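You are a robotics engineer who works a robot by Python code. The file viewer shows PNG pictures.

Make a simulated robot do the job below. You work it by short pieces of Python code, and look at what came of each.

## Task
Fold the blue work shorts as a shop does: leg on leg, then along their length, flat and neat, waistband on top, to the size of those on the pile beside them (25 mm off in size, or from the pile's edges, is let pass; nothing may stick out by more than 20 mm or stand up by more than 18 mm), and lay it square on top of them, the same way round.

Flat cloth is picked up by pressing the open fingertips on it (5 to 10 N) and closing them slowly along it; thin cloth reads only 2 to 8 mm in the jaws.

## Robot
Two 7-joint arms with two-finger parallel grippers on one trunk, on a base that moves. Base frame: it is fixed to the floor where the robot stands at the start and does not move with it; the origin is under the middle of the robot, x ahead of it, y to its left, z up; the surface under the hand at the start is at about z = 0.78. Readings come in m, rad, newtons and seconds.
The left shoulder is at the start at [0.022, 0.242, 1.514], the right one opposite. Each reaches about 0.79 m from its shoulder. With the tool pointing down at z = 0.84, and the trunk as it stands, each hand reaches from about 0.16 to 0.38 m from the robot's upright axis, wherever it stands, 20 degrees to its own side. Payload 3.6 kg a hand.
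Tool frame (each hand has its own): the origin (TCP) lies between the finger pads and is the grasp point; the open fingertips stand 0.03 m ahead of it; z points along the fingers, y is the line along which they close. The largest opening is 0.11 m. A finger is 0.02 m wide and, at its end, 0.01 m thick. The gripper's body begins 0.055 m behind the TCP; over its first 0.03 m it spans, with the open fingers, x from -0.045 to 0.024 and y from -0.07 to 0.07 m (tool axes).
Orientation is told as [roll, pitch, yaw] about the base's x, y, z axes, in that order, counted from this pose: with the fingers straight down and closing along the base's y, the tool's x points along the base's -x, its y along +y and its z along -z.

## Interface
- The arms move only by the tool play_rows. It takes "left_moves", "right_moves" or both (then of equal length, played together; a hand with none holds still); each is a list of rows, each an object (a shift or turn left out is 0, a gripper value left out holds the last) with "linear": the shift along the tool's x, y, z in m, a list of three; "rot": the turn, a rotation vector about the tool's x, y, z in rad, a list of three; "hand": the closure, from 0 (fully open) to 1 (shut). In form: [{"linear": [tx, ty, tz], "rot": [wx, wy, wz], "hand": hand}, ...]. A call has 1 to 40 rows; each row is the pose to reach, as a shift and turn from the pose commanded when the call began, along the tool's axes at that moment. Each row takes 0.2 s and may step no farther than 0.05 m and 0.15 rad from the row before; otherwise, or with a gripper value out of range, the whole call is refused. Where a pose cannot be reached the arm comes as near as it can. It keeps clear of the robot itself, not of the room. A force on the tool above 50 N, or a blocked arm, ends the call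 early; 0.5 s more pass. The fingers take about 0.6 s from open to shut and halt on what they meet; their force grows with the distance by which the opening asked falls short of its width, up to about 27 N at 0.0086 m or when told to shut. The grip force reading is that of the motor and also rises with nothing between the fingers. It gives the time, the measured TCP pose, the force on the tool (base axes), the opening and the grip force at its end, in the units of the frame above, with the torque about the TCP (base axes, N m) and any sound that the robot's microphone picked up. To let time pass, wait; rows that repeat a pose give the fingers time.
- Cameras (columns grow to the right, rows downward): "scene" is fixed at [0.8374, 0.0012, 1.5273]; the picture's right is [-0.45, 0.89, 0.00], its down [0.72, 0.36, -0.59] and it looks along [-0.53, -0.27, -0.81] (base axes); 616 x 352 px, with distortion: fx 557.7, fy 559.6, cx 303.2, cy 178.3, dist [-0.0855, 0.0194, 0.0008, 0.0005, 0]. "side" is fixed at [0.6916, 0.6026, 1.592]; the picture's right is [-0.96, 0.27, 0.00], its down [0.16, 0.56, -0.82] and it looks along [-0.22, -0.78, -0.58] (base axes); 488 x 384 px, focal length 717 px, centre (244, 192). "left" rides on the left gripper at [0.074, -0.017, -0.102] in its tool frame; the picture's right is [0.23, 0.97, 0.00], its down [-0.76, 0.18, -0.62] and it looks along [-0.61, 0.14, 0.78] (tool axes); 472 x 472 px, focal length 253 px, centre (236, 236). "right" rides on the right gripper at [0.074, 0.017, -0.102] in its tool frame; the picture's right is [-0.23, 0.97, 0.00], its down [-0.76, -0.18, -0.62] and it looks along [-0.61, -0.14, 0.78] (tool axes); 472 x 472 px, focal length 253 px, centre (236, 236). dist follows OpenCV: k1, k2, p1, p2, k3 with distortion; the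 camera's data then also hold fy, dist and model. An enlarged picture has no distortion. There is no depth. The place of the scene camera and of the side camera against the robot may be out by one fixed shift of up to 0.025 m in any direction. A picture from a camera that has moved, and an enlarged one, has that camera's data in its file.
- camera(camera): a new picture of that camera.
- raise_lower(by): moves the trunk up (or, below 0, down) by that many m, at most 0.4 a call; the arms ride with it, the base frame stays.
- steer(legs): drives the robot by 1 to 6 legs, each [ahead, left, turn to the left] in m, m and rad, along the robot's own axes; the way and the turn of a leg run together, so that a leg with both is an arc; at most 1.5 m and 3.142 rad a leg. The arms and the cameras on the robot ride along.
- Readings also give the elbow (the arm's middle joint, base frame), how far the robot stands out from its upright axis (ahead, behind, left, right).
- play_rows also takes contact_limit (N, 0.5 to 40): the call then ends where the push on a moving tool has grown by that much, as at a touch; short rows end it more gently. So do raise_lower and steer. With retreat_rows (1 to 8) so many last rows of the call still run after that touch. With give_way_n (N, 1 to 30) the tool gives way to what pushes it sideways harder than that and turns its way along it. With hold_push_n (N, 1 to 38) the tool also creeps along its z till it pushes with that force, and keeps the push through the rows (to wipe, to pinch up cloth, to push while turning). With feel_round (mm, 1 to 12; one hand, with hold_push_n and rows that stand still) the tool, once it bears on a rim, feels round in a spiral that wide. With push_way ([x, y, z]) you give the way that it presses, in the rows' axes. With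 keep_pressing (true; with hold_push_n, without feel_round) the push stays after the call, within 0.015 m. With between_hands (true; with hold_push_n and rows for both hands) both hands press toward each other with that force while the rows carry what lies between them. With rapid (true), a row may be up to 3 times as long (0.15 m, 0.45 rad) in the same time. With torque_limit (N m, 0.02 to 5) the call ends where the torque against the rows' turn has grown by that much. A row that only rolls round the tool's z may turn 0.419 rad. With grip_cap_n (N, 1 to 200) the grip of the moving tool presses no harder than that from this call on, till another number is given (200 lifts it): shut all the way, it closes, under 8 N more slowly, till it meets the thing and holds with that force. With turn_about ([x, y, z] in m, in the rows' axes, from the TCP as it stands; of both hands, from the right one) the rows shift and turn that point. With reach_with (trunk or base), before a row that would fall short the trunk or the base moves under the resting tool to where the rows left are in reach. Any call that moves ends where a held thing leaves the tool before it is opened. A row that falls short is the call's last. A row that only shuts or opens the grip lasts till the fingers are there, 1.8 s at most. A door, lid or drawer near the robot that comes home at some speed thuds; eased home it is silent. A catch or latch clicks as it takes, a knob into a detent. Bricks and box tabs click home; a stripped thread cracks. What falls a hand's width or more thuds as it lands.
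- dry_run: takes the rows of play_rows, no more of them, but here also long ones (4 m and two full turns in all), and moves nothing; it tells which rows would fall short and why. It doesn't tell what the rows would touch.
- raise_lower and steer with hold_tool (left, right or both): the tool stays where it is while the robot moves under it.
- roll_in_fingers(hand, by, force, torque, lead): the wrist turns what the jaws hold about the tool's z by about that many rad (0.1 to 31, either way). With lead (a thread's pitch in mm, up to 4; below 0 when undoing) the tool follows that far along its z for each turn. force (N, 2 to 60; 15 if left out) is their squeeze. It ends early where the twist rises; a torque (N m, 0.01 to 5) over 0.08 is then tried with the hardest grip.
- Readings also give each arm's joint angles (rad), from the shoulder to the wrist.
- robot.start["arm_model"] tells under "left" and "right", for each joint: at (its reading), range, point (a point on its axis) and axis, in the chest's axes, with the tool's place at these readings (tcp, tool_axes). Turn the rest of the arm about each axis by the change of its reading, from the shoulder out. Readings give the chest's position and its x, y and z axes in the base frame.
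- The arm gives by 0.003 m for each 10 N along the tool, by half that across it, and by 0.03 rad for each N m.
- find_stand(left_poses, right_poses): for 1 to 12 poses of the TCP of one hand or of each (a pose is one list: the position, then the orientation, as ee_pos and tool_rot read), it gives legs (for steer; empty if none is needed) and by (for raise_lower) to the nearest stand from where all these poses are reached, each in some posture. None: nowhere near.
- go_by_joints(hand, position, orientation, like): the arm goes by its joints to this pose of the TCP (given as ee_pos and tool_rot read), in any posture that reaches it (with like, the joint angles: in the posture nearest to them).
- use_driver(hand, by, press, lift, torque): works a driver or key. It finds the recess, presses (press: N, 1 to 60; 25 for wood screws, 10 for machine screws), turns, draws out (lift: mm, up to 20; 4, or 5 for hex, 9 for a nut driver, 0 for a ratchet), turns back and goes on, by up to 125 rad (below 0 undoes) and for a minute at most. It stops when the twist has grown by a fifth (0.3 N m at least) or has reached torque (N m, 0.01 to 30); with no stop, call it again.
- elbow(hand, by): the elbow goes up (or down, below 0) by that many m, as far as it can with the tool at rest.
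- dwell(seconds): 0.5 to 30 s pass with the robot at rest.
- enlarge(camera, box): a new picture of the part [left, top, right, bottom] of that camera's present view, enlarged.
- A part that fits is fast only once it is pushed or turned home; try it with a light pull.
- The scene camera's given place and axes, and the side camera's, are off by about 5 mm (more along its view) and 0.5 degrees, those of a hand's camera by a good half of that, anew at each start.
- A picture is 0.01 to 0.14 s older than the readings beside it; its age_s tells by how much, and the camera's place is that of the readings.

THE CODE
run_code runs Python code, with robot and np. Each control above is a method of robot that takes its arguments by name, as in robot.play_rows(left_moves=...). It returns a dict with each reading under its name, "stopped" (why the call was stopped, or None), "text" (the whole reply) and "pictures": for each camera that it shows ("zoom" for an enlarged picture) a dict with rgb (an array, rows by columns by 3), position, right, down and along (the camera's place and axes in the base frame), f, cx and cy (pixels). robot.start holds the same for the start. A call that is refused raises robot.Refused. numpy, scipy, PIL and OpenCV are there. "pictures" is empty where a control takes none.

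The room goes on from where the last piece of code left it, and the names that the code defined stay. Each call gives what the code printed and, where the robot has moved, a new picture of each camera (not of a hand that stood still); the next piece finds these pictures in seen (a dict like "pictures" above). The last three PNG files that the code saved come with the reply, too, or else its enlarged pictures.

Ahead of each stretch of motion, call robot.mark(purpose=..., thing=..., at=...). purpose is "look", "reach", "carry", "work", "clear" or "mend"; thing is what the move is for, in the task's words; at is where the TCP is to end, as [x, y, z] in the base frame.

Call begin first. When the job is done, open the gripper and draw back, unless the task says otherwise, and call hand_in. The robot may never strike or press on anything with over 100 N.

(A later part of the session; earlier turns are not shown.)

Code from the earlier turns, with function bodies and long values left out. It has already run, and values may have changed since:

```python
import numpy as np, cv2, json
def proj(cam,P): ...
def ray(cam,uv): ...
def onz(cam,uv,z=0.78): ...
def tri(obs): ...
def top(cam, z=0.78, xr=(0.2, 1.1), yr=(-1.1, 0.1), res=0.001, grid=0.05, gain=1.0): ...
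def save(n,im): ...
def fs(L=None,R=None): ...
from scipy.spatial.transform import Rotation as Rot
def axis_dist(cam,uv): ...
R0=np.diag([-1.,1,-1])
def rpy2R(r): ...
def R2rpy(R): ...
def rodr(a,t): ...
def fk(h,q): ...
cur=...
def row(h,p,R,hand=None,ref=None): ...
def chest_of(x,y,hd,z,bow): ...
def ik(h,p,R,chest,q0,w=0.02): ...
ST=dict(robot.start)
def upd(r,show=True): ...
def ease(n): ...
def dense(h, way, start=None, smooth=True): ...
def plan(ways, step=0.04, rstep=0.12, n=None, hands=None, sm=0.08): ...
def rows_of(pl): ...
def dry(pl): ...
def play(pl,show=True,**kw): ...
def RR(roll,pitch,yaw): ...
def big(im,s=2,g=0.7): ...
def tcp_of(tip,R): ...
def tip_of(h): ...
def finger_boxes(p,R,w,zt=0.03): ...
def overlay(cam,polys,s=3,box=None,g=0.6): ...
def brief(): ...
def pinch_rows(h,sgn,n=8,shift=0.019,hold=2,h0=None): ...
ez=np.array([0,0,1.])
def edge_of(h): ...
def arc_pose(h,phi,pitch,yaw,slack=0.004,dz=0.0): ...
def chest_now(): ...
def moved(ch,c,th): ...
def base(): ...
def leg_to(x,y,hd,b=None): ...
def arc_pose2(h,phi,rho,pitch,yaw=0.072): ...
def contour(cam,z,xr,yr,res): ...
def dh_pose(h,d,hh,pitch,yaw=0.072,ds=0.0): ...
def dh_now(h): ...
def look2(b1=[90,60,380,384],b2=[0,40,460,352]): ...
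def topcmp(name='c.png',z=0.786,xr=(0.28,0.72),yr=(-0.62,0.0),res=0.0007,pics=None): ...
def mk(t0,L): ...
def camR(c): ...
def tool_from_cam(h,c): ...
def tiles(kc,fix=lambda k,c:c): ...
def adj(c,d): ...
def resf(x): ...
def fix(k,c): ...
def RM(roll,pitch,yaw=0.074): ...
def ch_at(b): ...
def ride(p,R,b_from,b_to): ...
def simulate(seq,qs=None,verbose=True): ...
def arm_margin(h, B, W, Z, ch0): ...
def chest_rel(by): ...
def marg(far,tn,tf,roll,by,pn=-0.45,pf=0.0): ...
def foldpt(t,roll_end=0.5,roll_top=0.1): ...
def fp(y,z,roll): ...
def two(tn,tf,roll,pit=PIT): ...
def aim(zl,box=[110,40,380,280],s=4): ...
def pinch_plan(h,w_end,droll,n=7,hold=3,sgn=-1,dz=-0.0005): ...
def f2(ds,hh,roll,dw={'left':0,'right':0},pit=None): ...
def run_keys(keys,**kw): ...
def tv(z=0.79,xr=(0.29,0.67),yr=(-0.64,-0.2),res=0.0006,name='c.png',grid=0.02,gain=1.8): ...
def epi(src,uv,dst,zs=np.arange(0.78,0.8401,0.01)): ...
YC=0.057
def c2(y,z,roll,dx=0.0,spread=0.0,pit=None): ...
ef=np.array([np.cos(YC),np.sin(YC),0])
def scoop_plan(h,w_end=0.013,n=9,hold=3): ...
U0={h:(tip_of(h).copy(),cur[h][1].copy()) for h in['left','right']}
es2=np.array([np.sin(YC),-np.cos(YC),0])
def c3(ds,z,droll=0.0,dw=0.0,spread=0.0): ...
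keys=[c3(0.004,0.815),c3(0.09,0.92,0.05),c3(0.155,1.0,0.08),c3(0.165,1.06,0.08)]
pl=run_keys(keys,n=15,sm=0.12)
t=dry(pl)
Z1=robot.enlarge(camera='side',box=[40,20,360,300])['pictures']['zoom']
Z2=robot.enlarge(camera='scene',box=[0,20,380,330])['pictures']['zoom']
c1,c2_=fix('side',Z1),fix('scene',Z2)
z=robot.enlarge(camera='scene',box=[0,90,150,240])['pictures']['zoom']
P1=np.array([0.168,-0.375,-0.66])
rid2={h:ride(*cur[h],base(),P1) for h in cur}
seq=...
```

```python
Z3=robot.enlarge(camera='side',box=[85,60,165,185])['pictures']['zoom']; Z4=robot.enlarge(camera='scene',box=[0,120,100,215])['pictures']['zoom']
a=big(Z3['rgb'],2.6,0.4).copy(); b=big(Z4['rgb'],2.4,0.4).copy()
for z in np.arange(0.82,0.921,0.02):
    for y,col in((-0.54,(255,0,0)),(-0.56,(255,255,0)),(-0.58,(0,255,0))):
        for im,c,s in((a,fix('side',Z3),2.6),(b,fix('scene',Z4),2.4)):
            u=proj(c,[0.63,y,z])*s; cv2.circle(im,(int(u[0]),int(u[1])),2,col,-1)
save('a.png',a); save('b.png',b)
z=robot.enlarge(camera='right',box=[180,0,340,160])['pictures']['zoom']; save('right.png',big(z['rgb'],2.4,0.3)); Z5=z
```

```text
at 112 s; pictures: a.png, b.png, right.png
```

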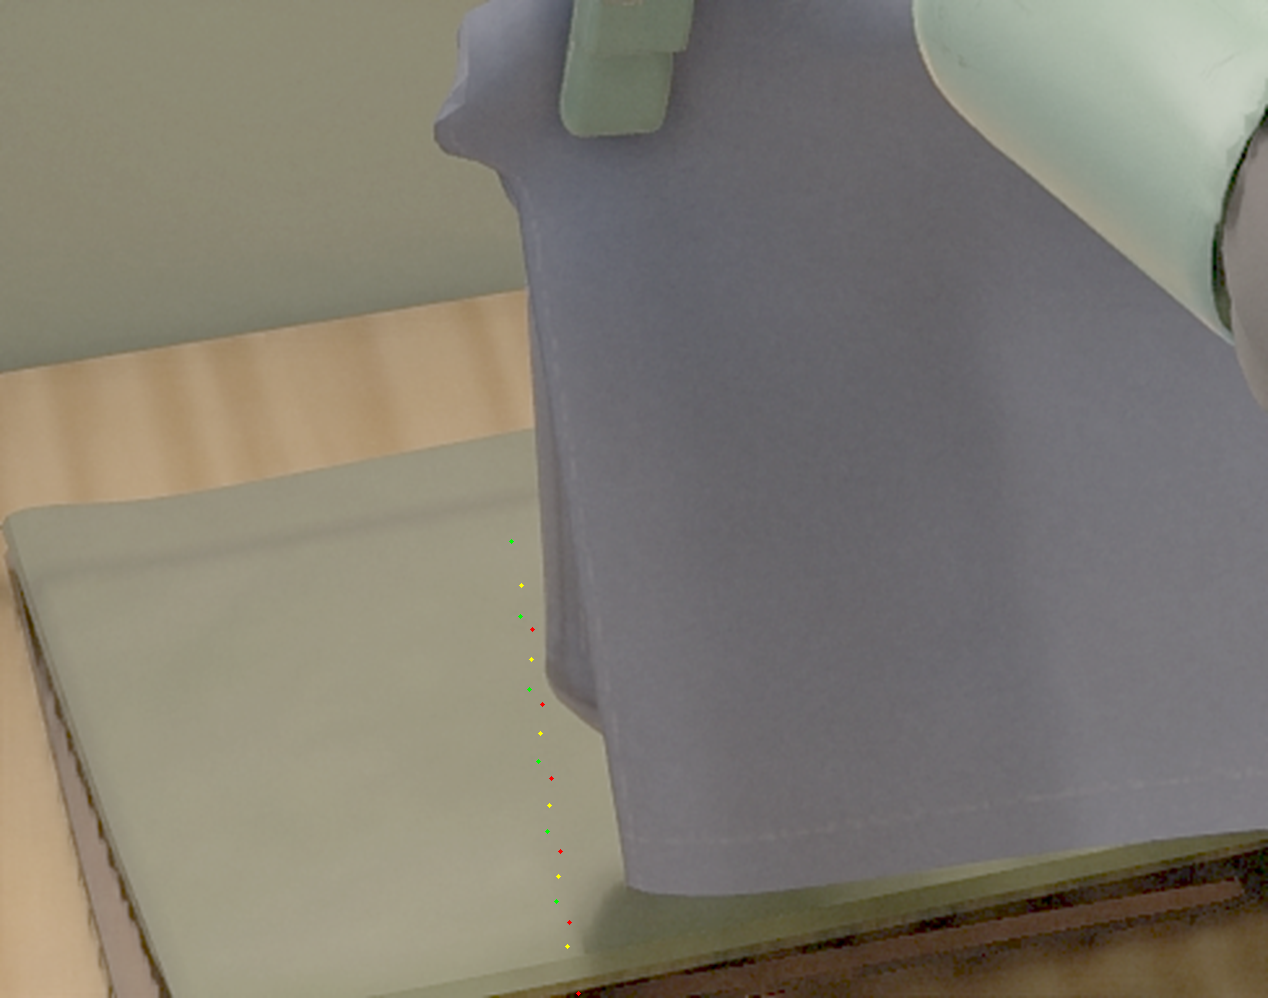

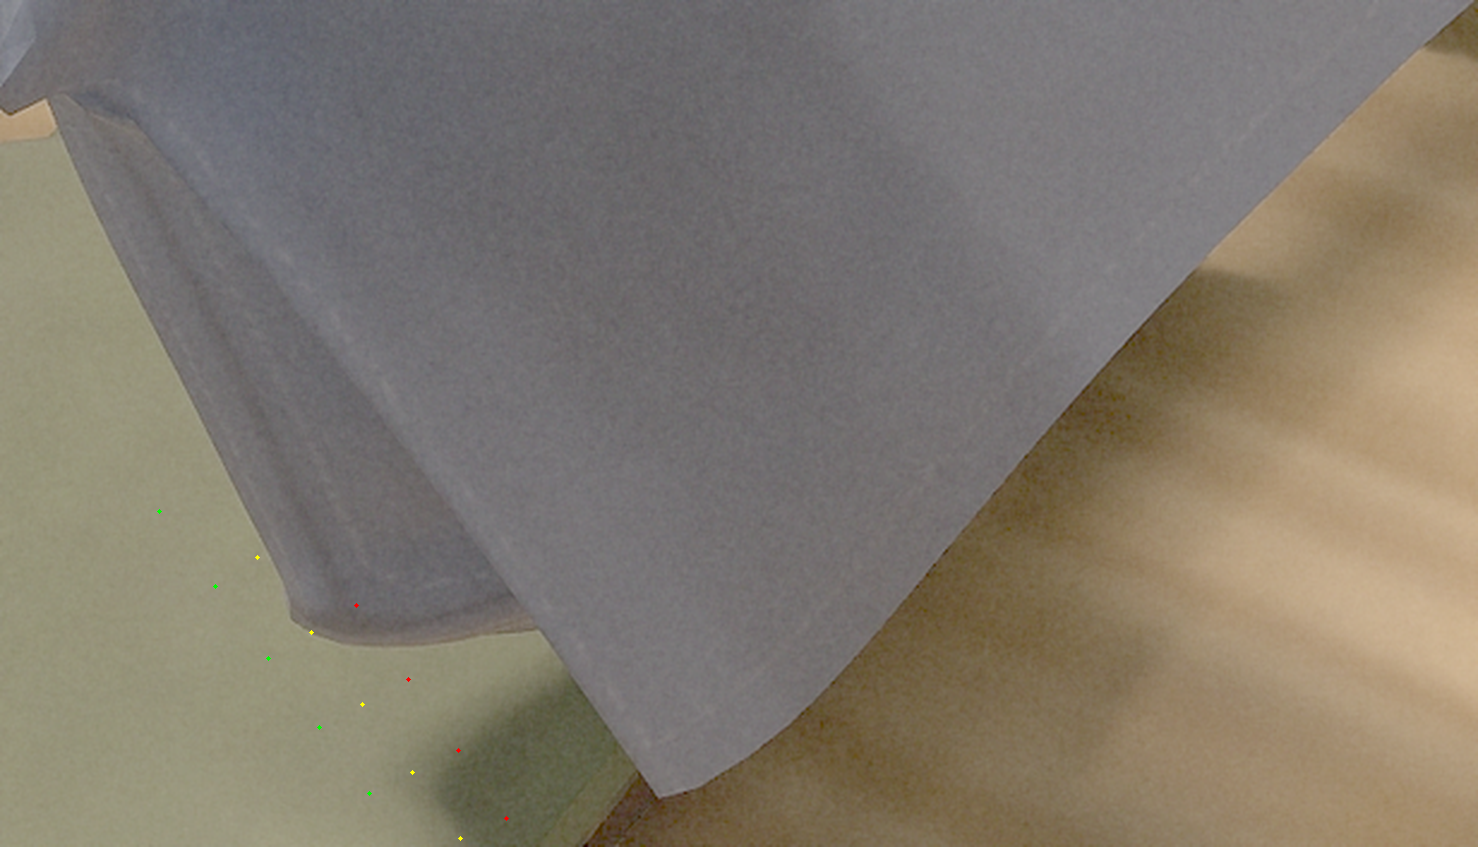

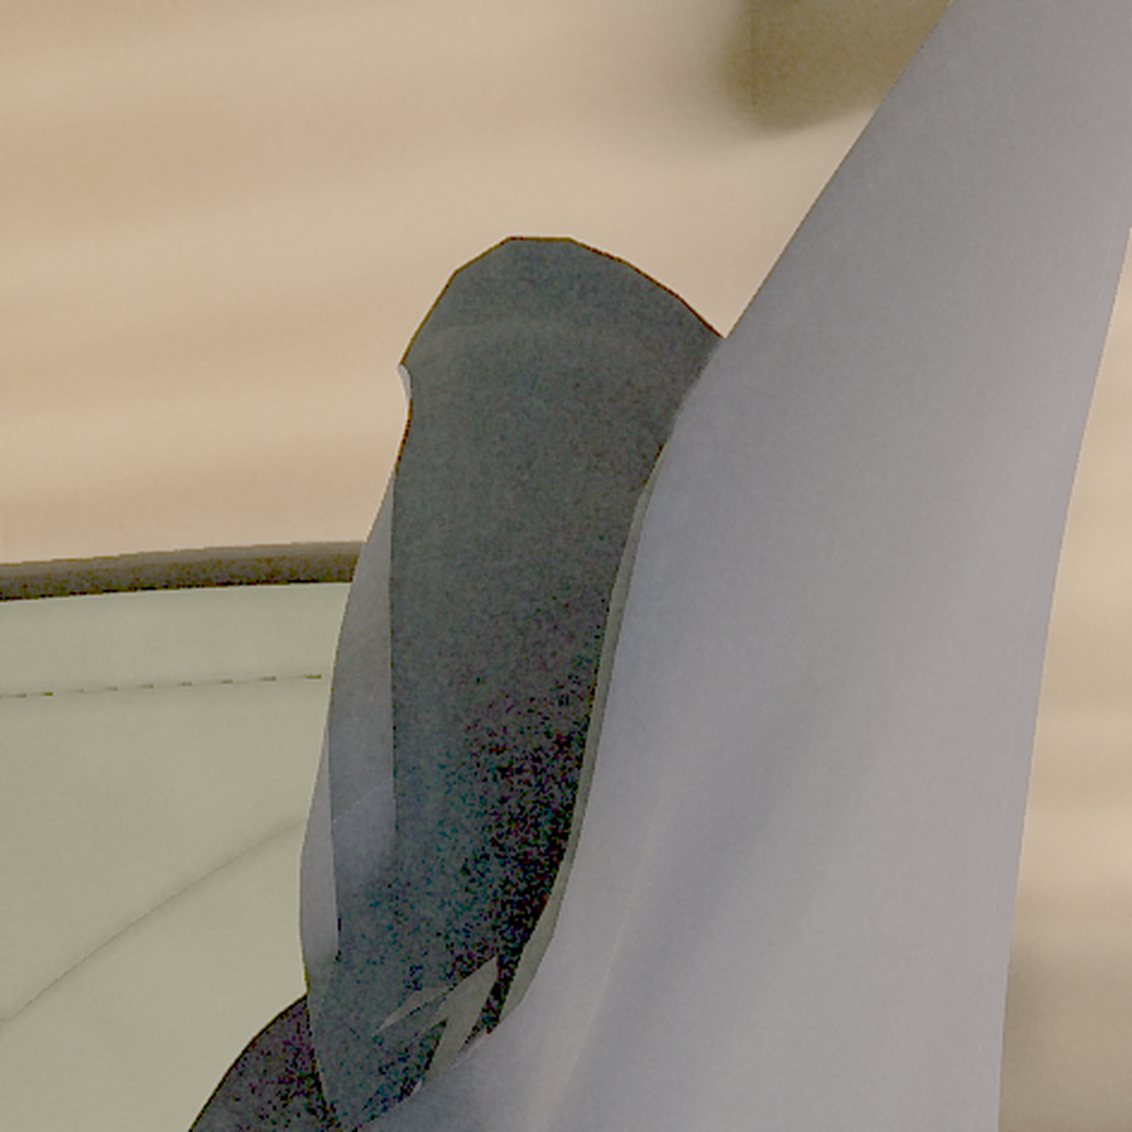

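```python
import inspect
brief()
```

```text
left tip [ 0.5972 -0.5323  1.0557] rot [-0.413, -0.117, 0.106] F [-0.1, -0.5, -1.9] w 0.0083 gf 25.4 elbow [0.493, -0.1771, 1.178]
right tip [ 0.3995 -0.5363  1.0575] rot [-0.421, -0.161, 0.127] F [0.6, -0.2, -1.4] w 0.0119 gf 27.2 elbow [0.1769, -0.6769, 1.2288]
t 110.2 stopped None base [0.0249, -0.2024, -0.528]
at 112 s; pictures: none, as the robot has not moved
```

```python
for k in ['scene','side']:
    c=robot.camera(camera=k)['pictures'][k]
    save(k+'_now.png',big(c['rgb'],2,0.7))
print(U0, es2, ef)
print(ST['text'])
```

```text
{'left': (array([ 0.58636229, -0.36530734,  0.79036611]), array([[-0.98728426, -0.04628813,  0.15207631],
       [-0.11304052,  0.87704943, -0.46691128],
       [-0.11176599, -0.47816494, -0.87112953]])), 'right': (array([ 0.38855661, -0.36972142,  0.79081906]), array([[-0.97659198, -0.05266381,  0.20855366],
       [-0.14560024,  0.87552455, -0.46071393],
       [-0.1583309 , -0.480295  , -0.86269812]]))} [ 0.05696914 -0.99837594  0.        ] [0.99837594 0.05696914 0.        ]
t: 110.2
left_ee_pos: [0.5927, -0.5207, 1.083]
left_tool_rot: [-0.413, -0.117, 0.106]
left_contact_force: [-0.1, -0.5, -1.9]
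left_wrist_torque: [0.03, 0.05, -0.03]
left_gripper_width: 0.0083
left_finger_force: 25.4
left_joint angles: [1.735, 0.141, -1.234, 1.054, 1.843, -1.735, 2.026]
left_elbow: [0.493, -0.1771, 1.178]
right_ee_pos: [0.3936, -0.5247, 1.0845]
right_tool_rot: [-0.421, -0.161, 0.127]
right_contact_force: [0.6, -0.2, -1.4]
right_wrist_torque: [0.09, -0.01, -0.01]
right_gripper_width: 0.0119
right_finger_force: 27.2
right_joint angles: [1.932, 0.391, -1.503, 1.909, 2.276, -2.367, 1.721]
right_elbow: [0.1769, -0.6769, 1.2288]
left joints allow a turn about the tool's z of: [5.061, -1.047]
right joints allow a turn about the tool's z of: [2.094, -5.061]
trunk travel left (down, up): [-0.284, 0.479]
robot x, y, heading: [0.0249, -0.2024, -0.528]
stands out: [0.68, 0.29, 0.34, 0.39]
chest position: [0.0765, -0.2316, 1.1707]
chest axes: [[0.8508, -0.4996, -0.1629], [0.5064, 0.8623, 0.0], [0.1405, -0.0825, 0.9866]]
at 112 s; pictures: scene_now.png, side_now.png
```

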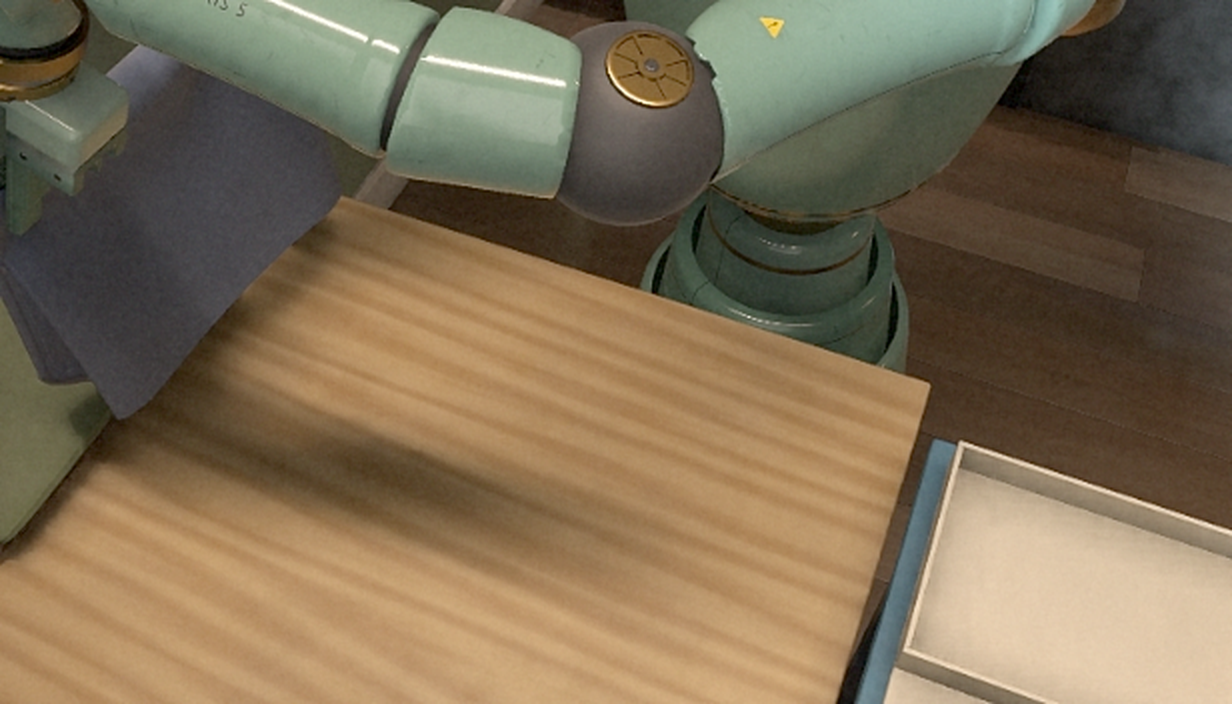

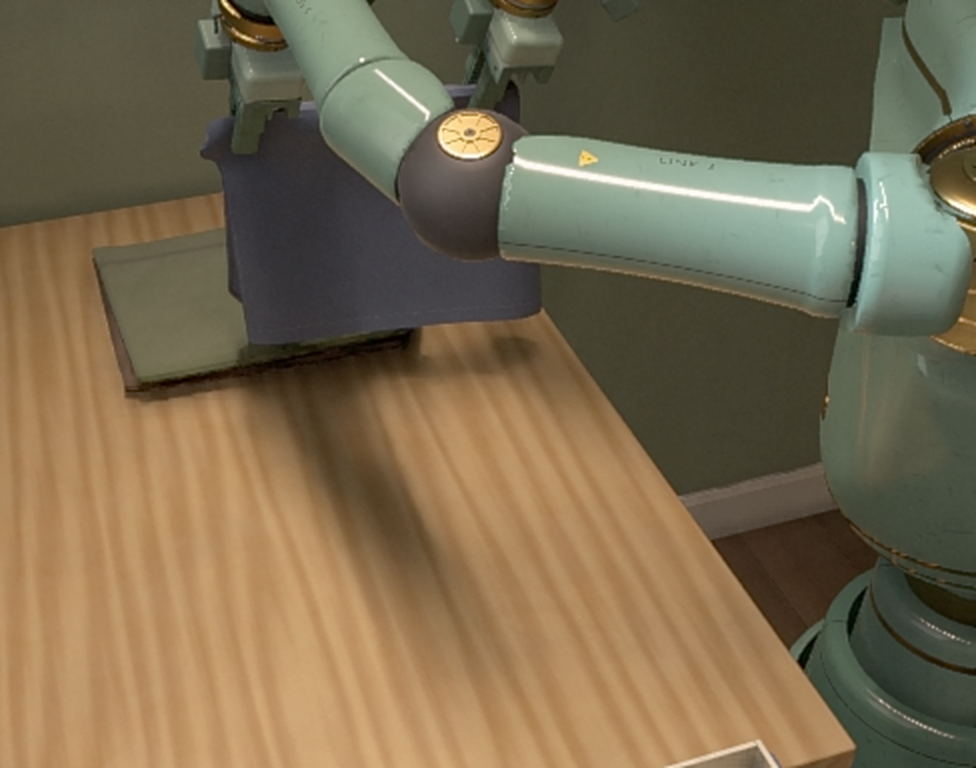

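```python
for k in ['left','right']:
    c=robot.camera(camera=k)['pictures'][k]
    save(k+'_now.png',big(c['rgb'],2,0.55))
z=robot.enlarge(camera='scene',box=[0,20,200,240])['pictures']['zoom']; save('a.png',big(z['rgb'],2,0.55))
```

```text
at 112 s; pictures: left_now.png, right_now.png, a.png
```

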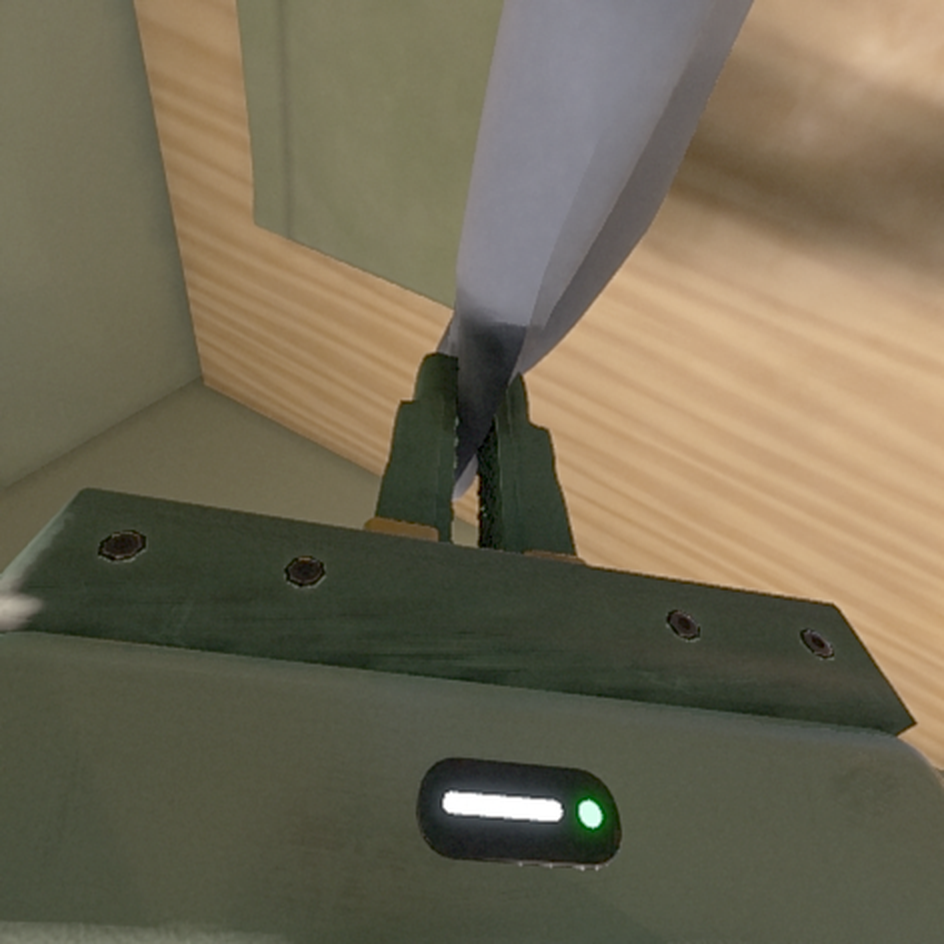

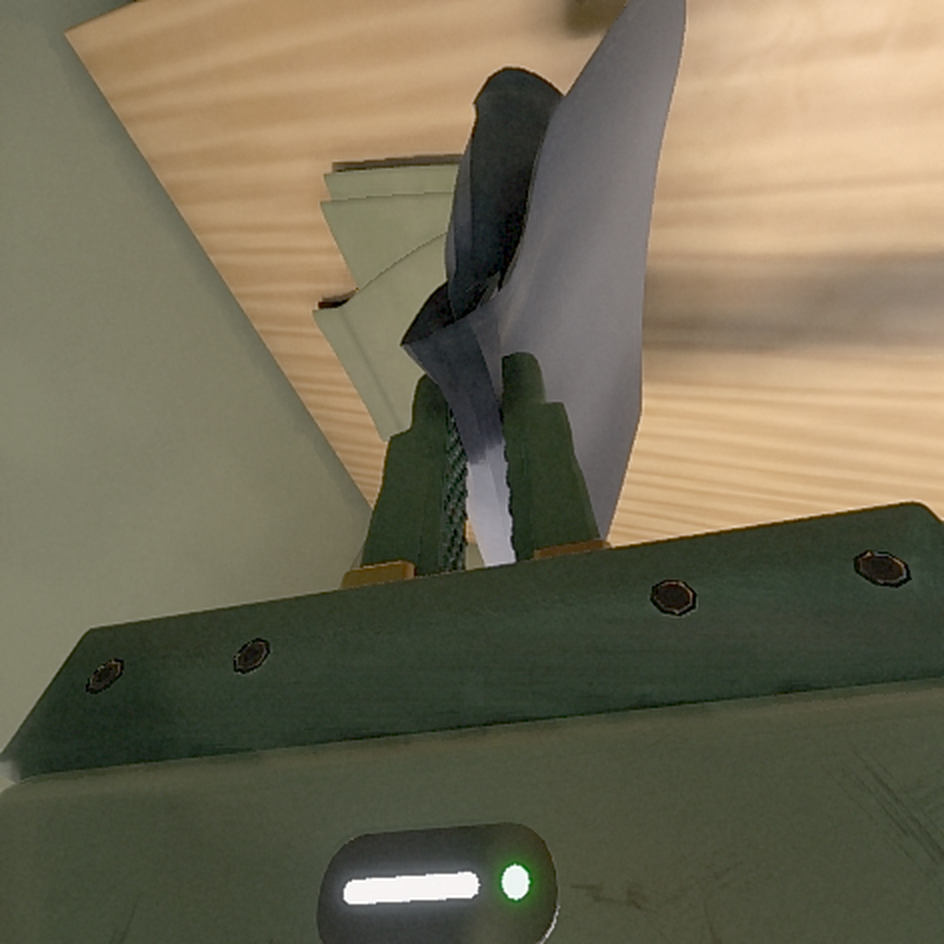

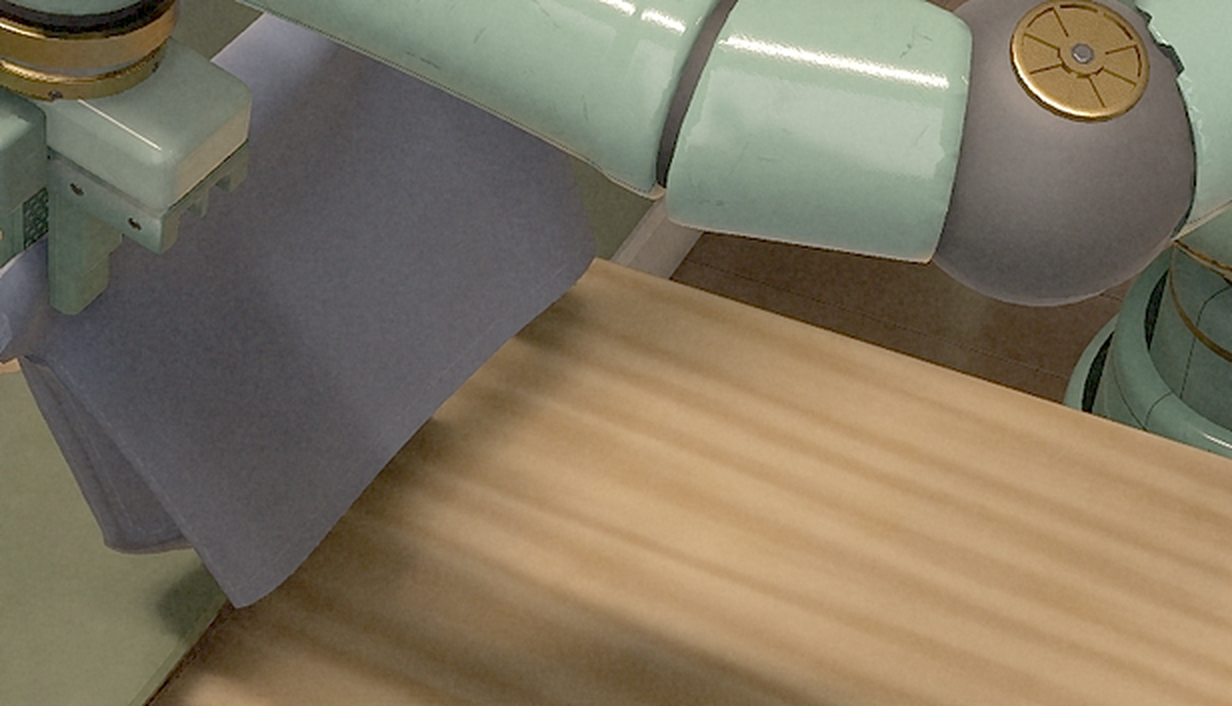

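```python
z=robot.enlarge(camera='right',box=[180,0,360,200])['pictures']['zoom']; save('a.png',big(z['rgb'],2,0.4)); ZR=z
z=robot.enlarge(camera='scene',box=[0,90,110,230])['pictures']['zoom']; save('b.png',big(z['rgb'],2,0.5)); ZS=z
z=robot.enlarge(camera='side',box=[90,40,170,190])['pictures']['zoom']; save('c.png',big(z['rgb'],2,0.5)); ZD=z
print(ZR['rgb'].shape,ZS['rgb'].shape,ZD['rgb'].shape)
```

```text
(472, 472, 3) (353, 616, 3) (384, 488, 3)
at 112 s; pictures: a.png, b.png, c.png
```

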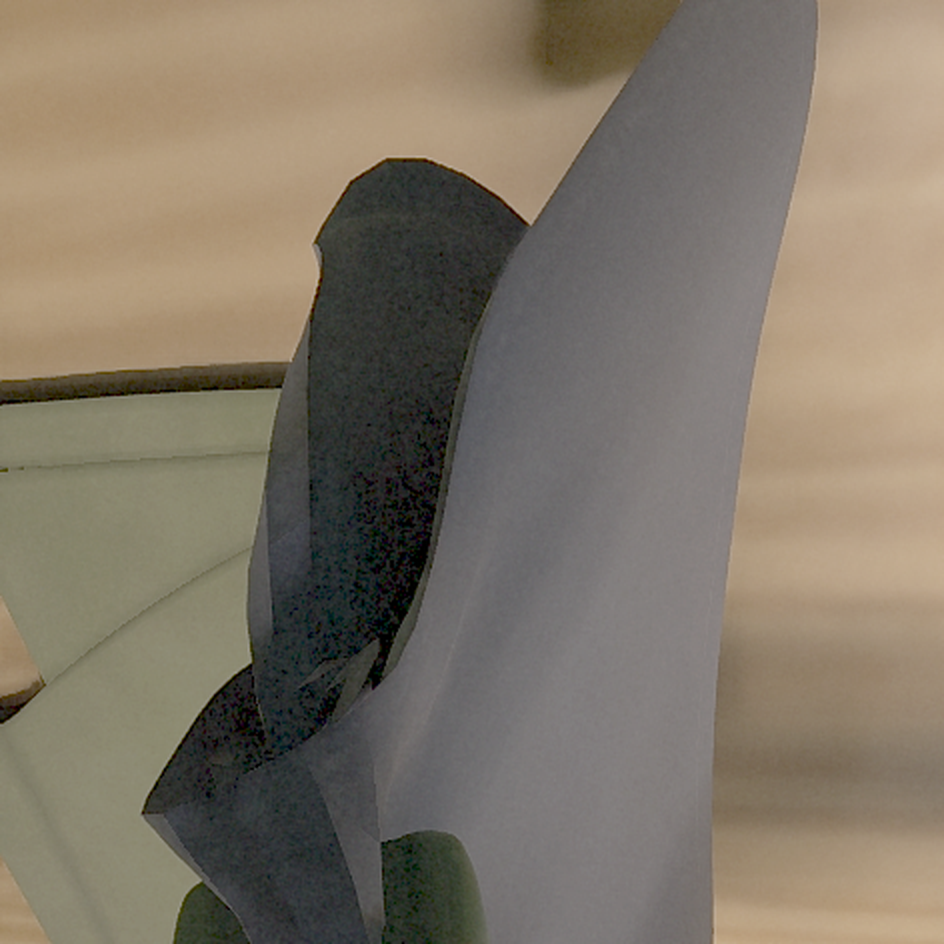

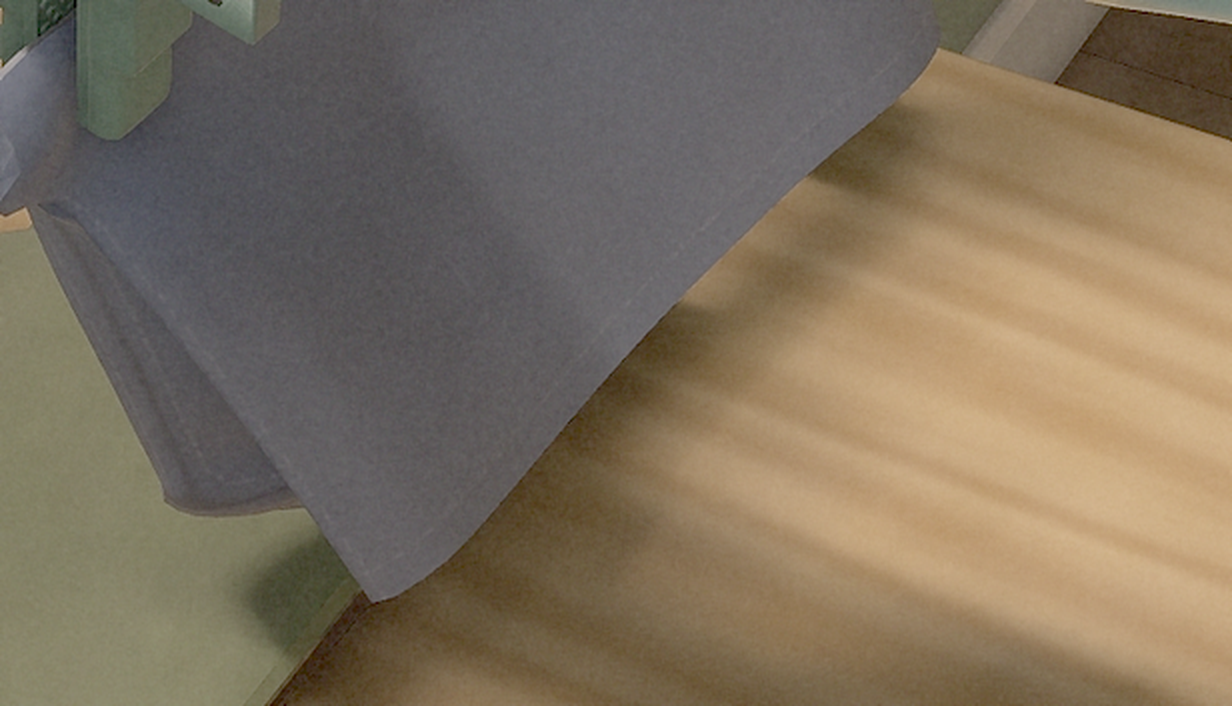

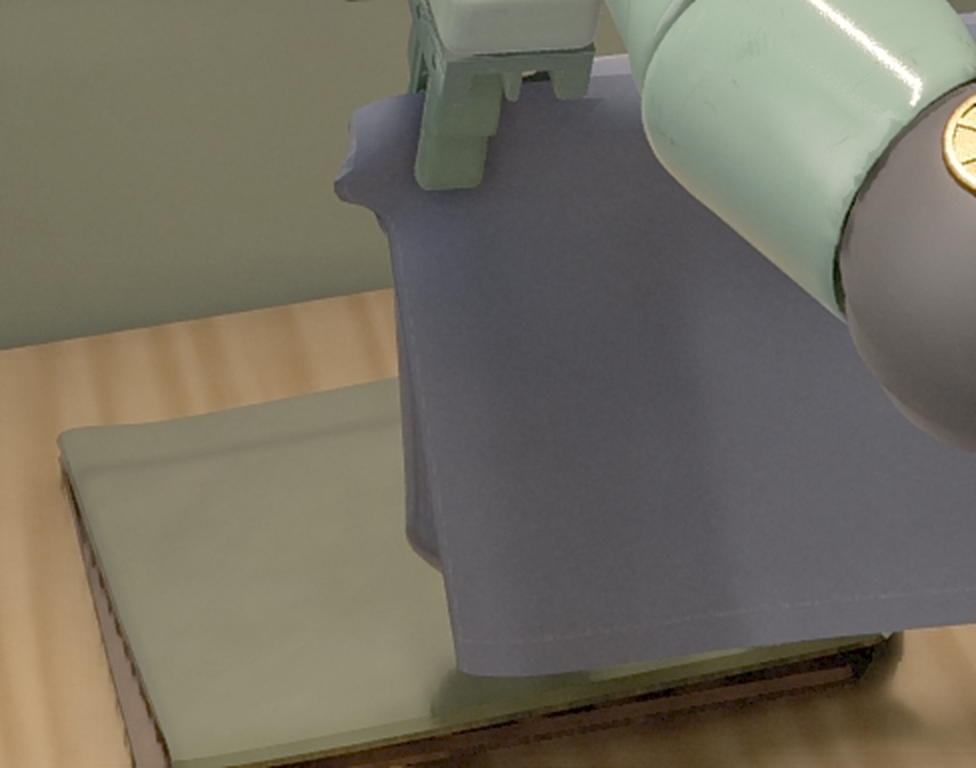

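```python
Z1=robot.enlarge(camera='scene',box=[120,55,220,135])['pictures']['zoom']; save('a.png',big(Z1['rgb'],2,0.5))
Z2=robot.enlarge(camera='side',box=[210,110,300,185])['pictures']['zoom']; save('b.png',big(Z2['rgb'],2,0.5))
Z3=robot.enlarge(camera='right',box=[220,0,380,160])['pictures']['zoom']; save('c.png',big(Z3['rgb'],2,0.45))
```

```text
at 112 s; pictures: a.png, b.png, c.png
```

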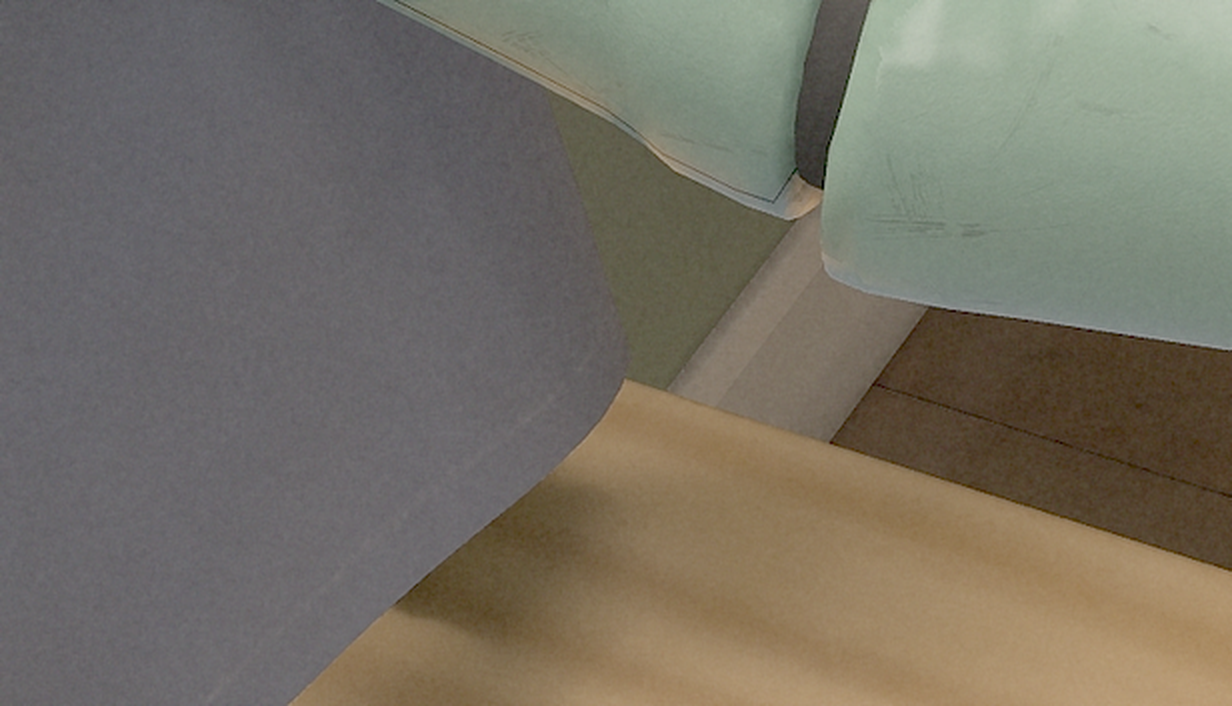

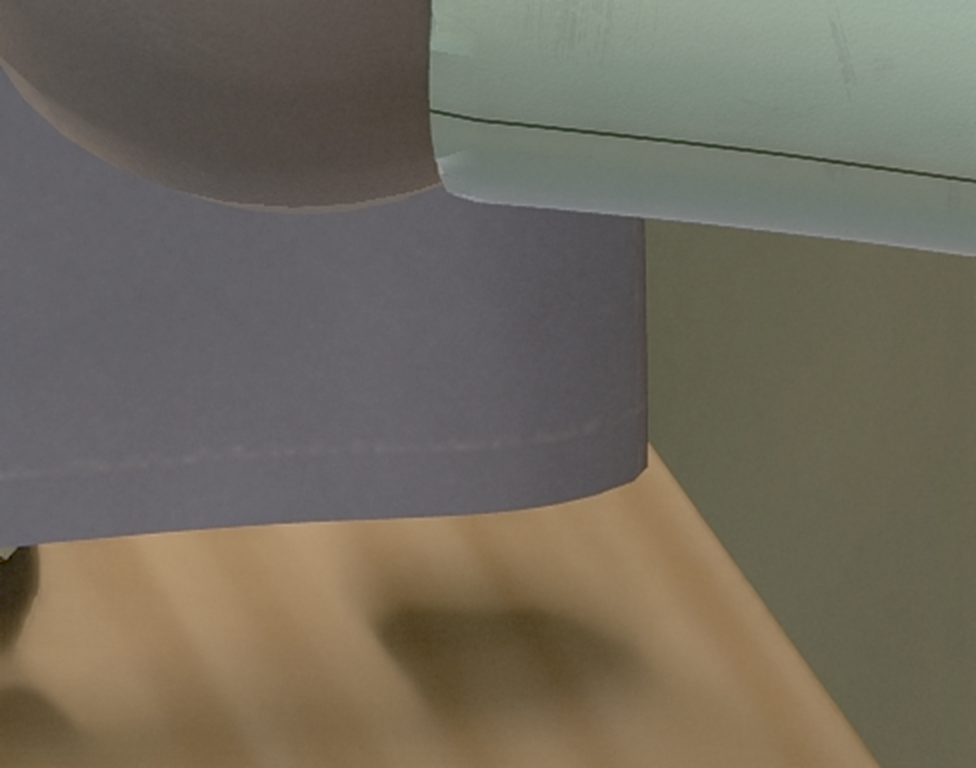

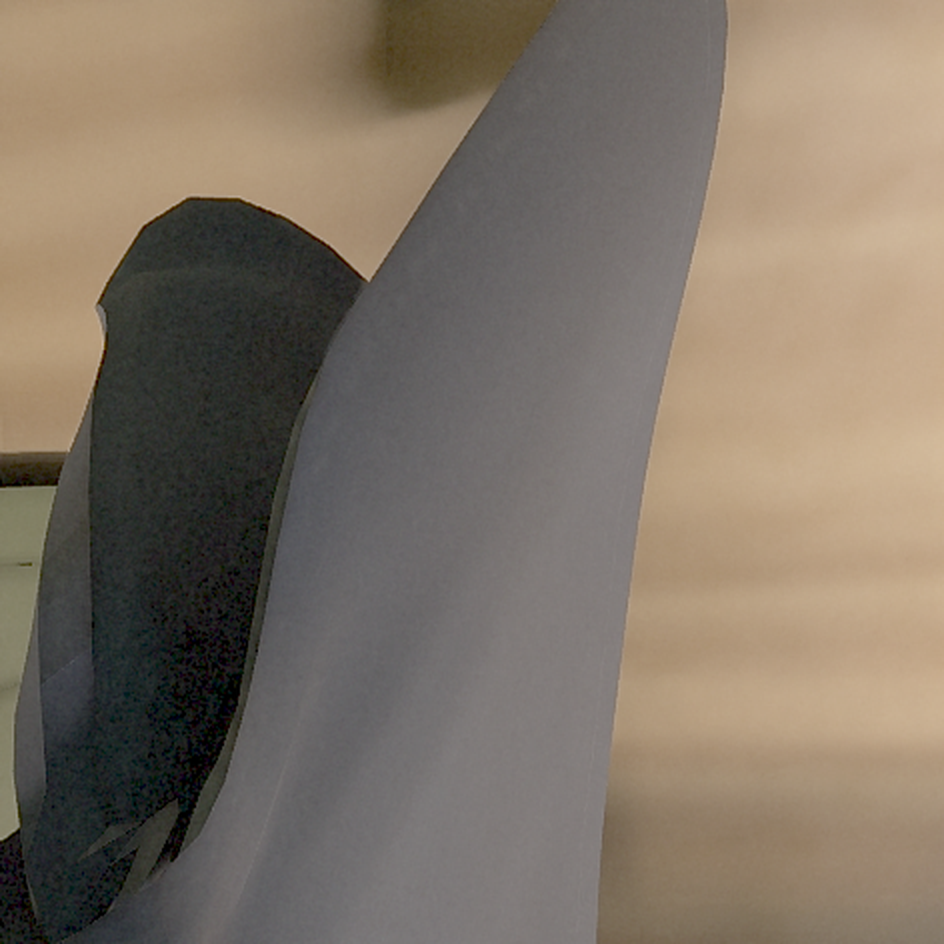

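```python
cR=fix('right',Z3); cD=fix('side',Z2); cS=fix('scene',Z1)
def curve_match(cA,ptsA,cB,ptsB):
    ptsB=np.array(ptsB,float); t=np.linspace(0,len(ptsB)-1,400)
    PB=np.c_[np.interp(t,range(len(ptsB)),ptsB[:,0]),np.interp(t,range(len(ptsB)),ptsB[:,1])]
    for a in ptsA:
        best=None
        for b in PB:
            p,e=tri([(cA,np.array(a)/2),(cB,b/2)])
            if best is None or e[0]<best[1]: best=(p,e[0],b)
        print(a,best[0].round(3),round(best[1],4),best[2].round())
hemR=[(728,10),(722,100),(700,230),(670,350),(640,490),(622,640),(603,800),(597,940)]
hemD=[(0,545),(40,543),(200,528),(350,520),(480,515),(560,502),(635,480),(648,465)]
hemS=[(290,705),(390,610),(550,475),(600,425),(625,380),(628,350)]
print('side vs right'); curve_match(cD,hemD,cR,hemR)
print('scene vs right'); curve_match(cS,hemS,cR,hemR)
print('scene vs side'); curve_match(cS,hemS,cD,hemD)
```

```text
side vs right
(0, 545) [ 0.462 -0.516  0.853] 0.0001 [611. 733.]
(40, 543) [ 0.455 -0.516  0.852] 0.0001 [615. 696.]
(200, 528) [ 0.424 -0.515  0.851] 0.0001 [635. 529.]
(350, 520) [ 0.397 -0.513  0.849] 0.0001 [670. 350.]
(480, 515) [ 0.372 -0.509  0.848] 0.0001 [710. 171.]
(560, 502) [ 0.357 -0.509  0.848] 0.0 [726.  42.]
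(635, 480) [ 0.348 -0.507  0.855] 0.0047 [728.  10.]
(648, 465) [ 0.347 -0.506  0.858] 0.0055 [728.  10.]
scene vs right
(290, 705) [ 0.448 -0.516  0.852] 0.0 [620. 660.]
(390, 610) [ 0.419 -0.515  0.849] 0.0 [640. 493.]
(550, 475) [ 0.376 -0.51   0.847] 0.0 [706. 196.]
(600, 425) [ 0.36  -0.509  0.847] 0.0 [724.  67.]
(625, 380) [ 0.352 -0.509  0.852] 0.0007 [728.  10.]
(628, 350) [ 0.351 -0.508  0.859] 0.001 [728.  10.]
scene vs side
(290, 705) [ 0.448 -0.516  0.852] 0.0001 [ 76. 540.]
(390, 610) [ 0.42  -0.513  0.851] 0.0 [224. 527.]
(550, 475) [ 0.377 -0.508  0.849] 0.0 [457. 516.]
(600, 425) [ 0.362 -0.507  0.85 ] 0.0 [536. 506.]
(625, 380) [ 0.349 -0.51   0.849] 0.0 [597. 491.]
(628, 350) [ 0.34  -0.517  0.845] 0.0 [635. 480.]
at 112 s; pictures: none, as the robot has not moved
```

```python
print(cR['position'])
for uv in [(368,280),(300,228),(240,200),(190,198),(140,228),(98,305),(105,345),(92,400),(40,600),(15,740),(40,900)]:
    print(uv,[onz(cR,np.array(uv)/2,z).round(3)[:2].tolist() for z in(0.85,0.9,0.95,1.0)])
im=robot.enlarge(camera='right',box=[195,20,315,180])['pictures']['zoom']; 
g=im['rgb'].astype(float)/255
g=cv2.GaussianBlur(g,(0,0),1.2)
save('a.png',cv2.resize((np.clip(g*3,0,1)**0.6*255).astype(np.uint8),None,fx=2,fy=2,interpolation=cv2.INTER_CUBIC))
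```

```text
[ 0.29965903 -0.48094449  1.15873462]
(368, 280) [[0.382, -0.564], [0.369, -0.551], [0.356, -0.537], [0.342, -0.524]]
(300, 228) [[0.374, -0.576], [0.362, -0.561], [0.35, -0.545], [0.338, -0.53]]
(240, 200) [[0.369, -0.587], [0.358, -0.569], [0.347, -0.552], [0.335, -0.535]]
(190, 198) [[0.368, -0.596], [0.357, -0.577], [0.346, -0.559], [0.335, -0.54]]
(140, 228) [[0.371, -0.606], [0.36, -0.585], [0.348, -0.565], [0.337, -0.545]]
(98, 305) [[0.382, -0.616], [0.369, -0.594], [0.356, -0.572], [0.342, -0.55]]
(105, 345) [[0.389, -0.616], [0.374, -0.594], [0.36, -0.572], [0.346, -0.55]]
(92, 400) [[0.398, -0.62], [0.382, -0.598], [0.366, -0.575], [0.35, -0.552]]
(40, 600) [[0.436, -0.64], [0.414, -0.614], [0.392, -0.588], [0.37, -0.563]]
(15, 740) [[0.468, -0.653], [0.441, -0.625], [0.414, -0.598], [0.386, -0.57]]
(40, 900) [[0.512, -0.656], [0.478, -0.628], [0.443, -0.6], [0.409, -0.571]]
at 112 s; pictures: a.png
```

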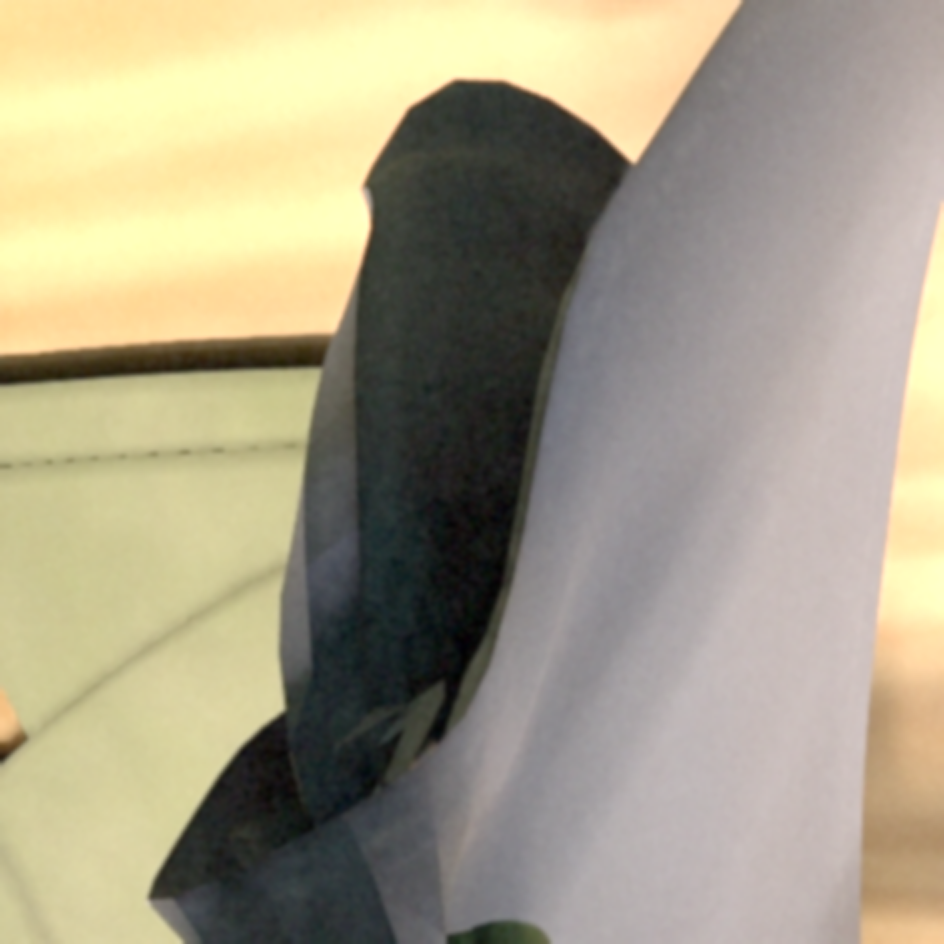

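```python
cS2=fix('scene',ZS); cD2=fix('side',ZD)
inS=[(45,203),(80,218),(110,255),(160,320),(205,375),(255,440),(300,505),(340,555),(372,600)]
inD=[(388,225),(397,270),(405,320),(415,385),(425,450),(435,520),(445,580),(453,630),(459,670)]
curve_match(cS2,inS,cD2,inD)
wS=[(30,212),(60,275),(100,355),(135,430),(162,490),(175,510),(215,517),(260,514),(300,507)]
wD=[(386,225),(395,290),(400,360),(404,440),(406,520),(410,542),(425,560),(442,572)]
print('waist'); curve_match(cS2,wS,cD2,wD)
```

```text
(45, 203) [ 0.621 -0.539  1.029] 0.0005 [388. 225.]
(80, 218) [ 0.622 -0.524  1.033] 0.0 [390. 233.]
(110, 255) [ 0.621 -0.524  1.019] 0.0 [397. 272.]
(160, 320) [ 0.621 -0.523  0.994] 0.0 [408. 340.]
(205, 375) [ 0.62  -0.52   0.973] 0.0 [417. 399.]
(255, 440) [ 0.619 -0.518  0.945] 0.0001 [428. 472.]
(300, 505) [ 0.619 -0.519  0.914] 0.0 [440. 547.]
(340, 555) [ 0.618 -0.517  0.89 ] 0.0 [449. 608.]
(372, 600) [ 0.617 -0.517  0.865] 0.0 [458. 664.]
waist
(30, 212) [ 0.622 -0.547  1.023] 0.0 [387. 230.]
(60, 275) [ 0.621 -0.556  0.994] 0.0 [395. 295.]
(100, 355) [ 0.622 -0.561  0.959] 0.0001 [401. 375.]
(135, 430) [ 0.623 -0.568  0.924] 0.0001 [404. 454.]
(162, 490) [ 0.625 -0.572  0.896] 0.0001 [406. 517.]
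(175, 510) [ 0.616 -0.597  0.858] 0.0 [434. 566.]
(215, 517) [ 0.624 -0.556  0.892] 0.0 [416. 550.]
(260, 514) [ 0.629 -0.52   0.922] 0.0 [408. 531.]
(300, 507) [ 0.63  -0.493  0.944] 0.0 [406. 514.]
at 112 s; pictures: none, as the robot has not moved
```

```python
P1=(0.168,-0.375,-0.66)
pl_,Rl_=ride(*cur['left'],base(),np.array(P1))
robot.mark(purpose='carry',thing='blue work shorts',at=[float(v) for v in pl_.round(3)])
r=upd(robot.steer(legs=[leg_to(*P1)]),show=False); brief(); print(ST['chest position'])
```

```text
left tip [ 0.6904 -0.7772  1.0559] rot [-0.415, -0.117, -0.024] F [-0.4, -0.3, -1.8] w 0.0083 gf 25.6 elbow [0.635, -0.411, 1.1781]
right tip [ 0.4938 -0.7545  1.0578] rot [-0.42, -0.16, -0.003] F [0.6, -0.1, -1.2] w 0.0119 gf 26.7 elbow [0.2551, -0.866, 1.2289]
t 115.6 stopped None base [0.1692, -0.3727, -0.665]
[0.2142, -0.4103, 1.1709]
at 116 s; pictures: scene, right, left, side
```

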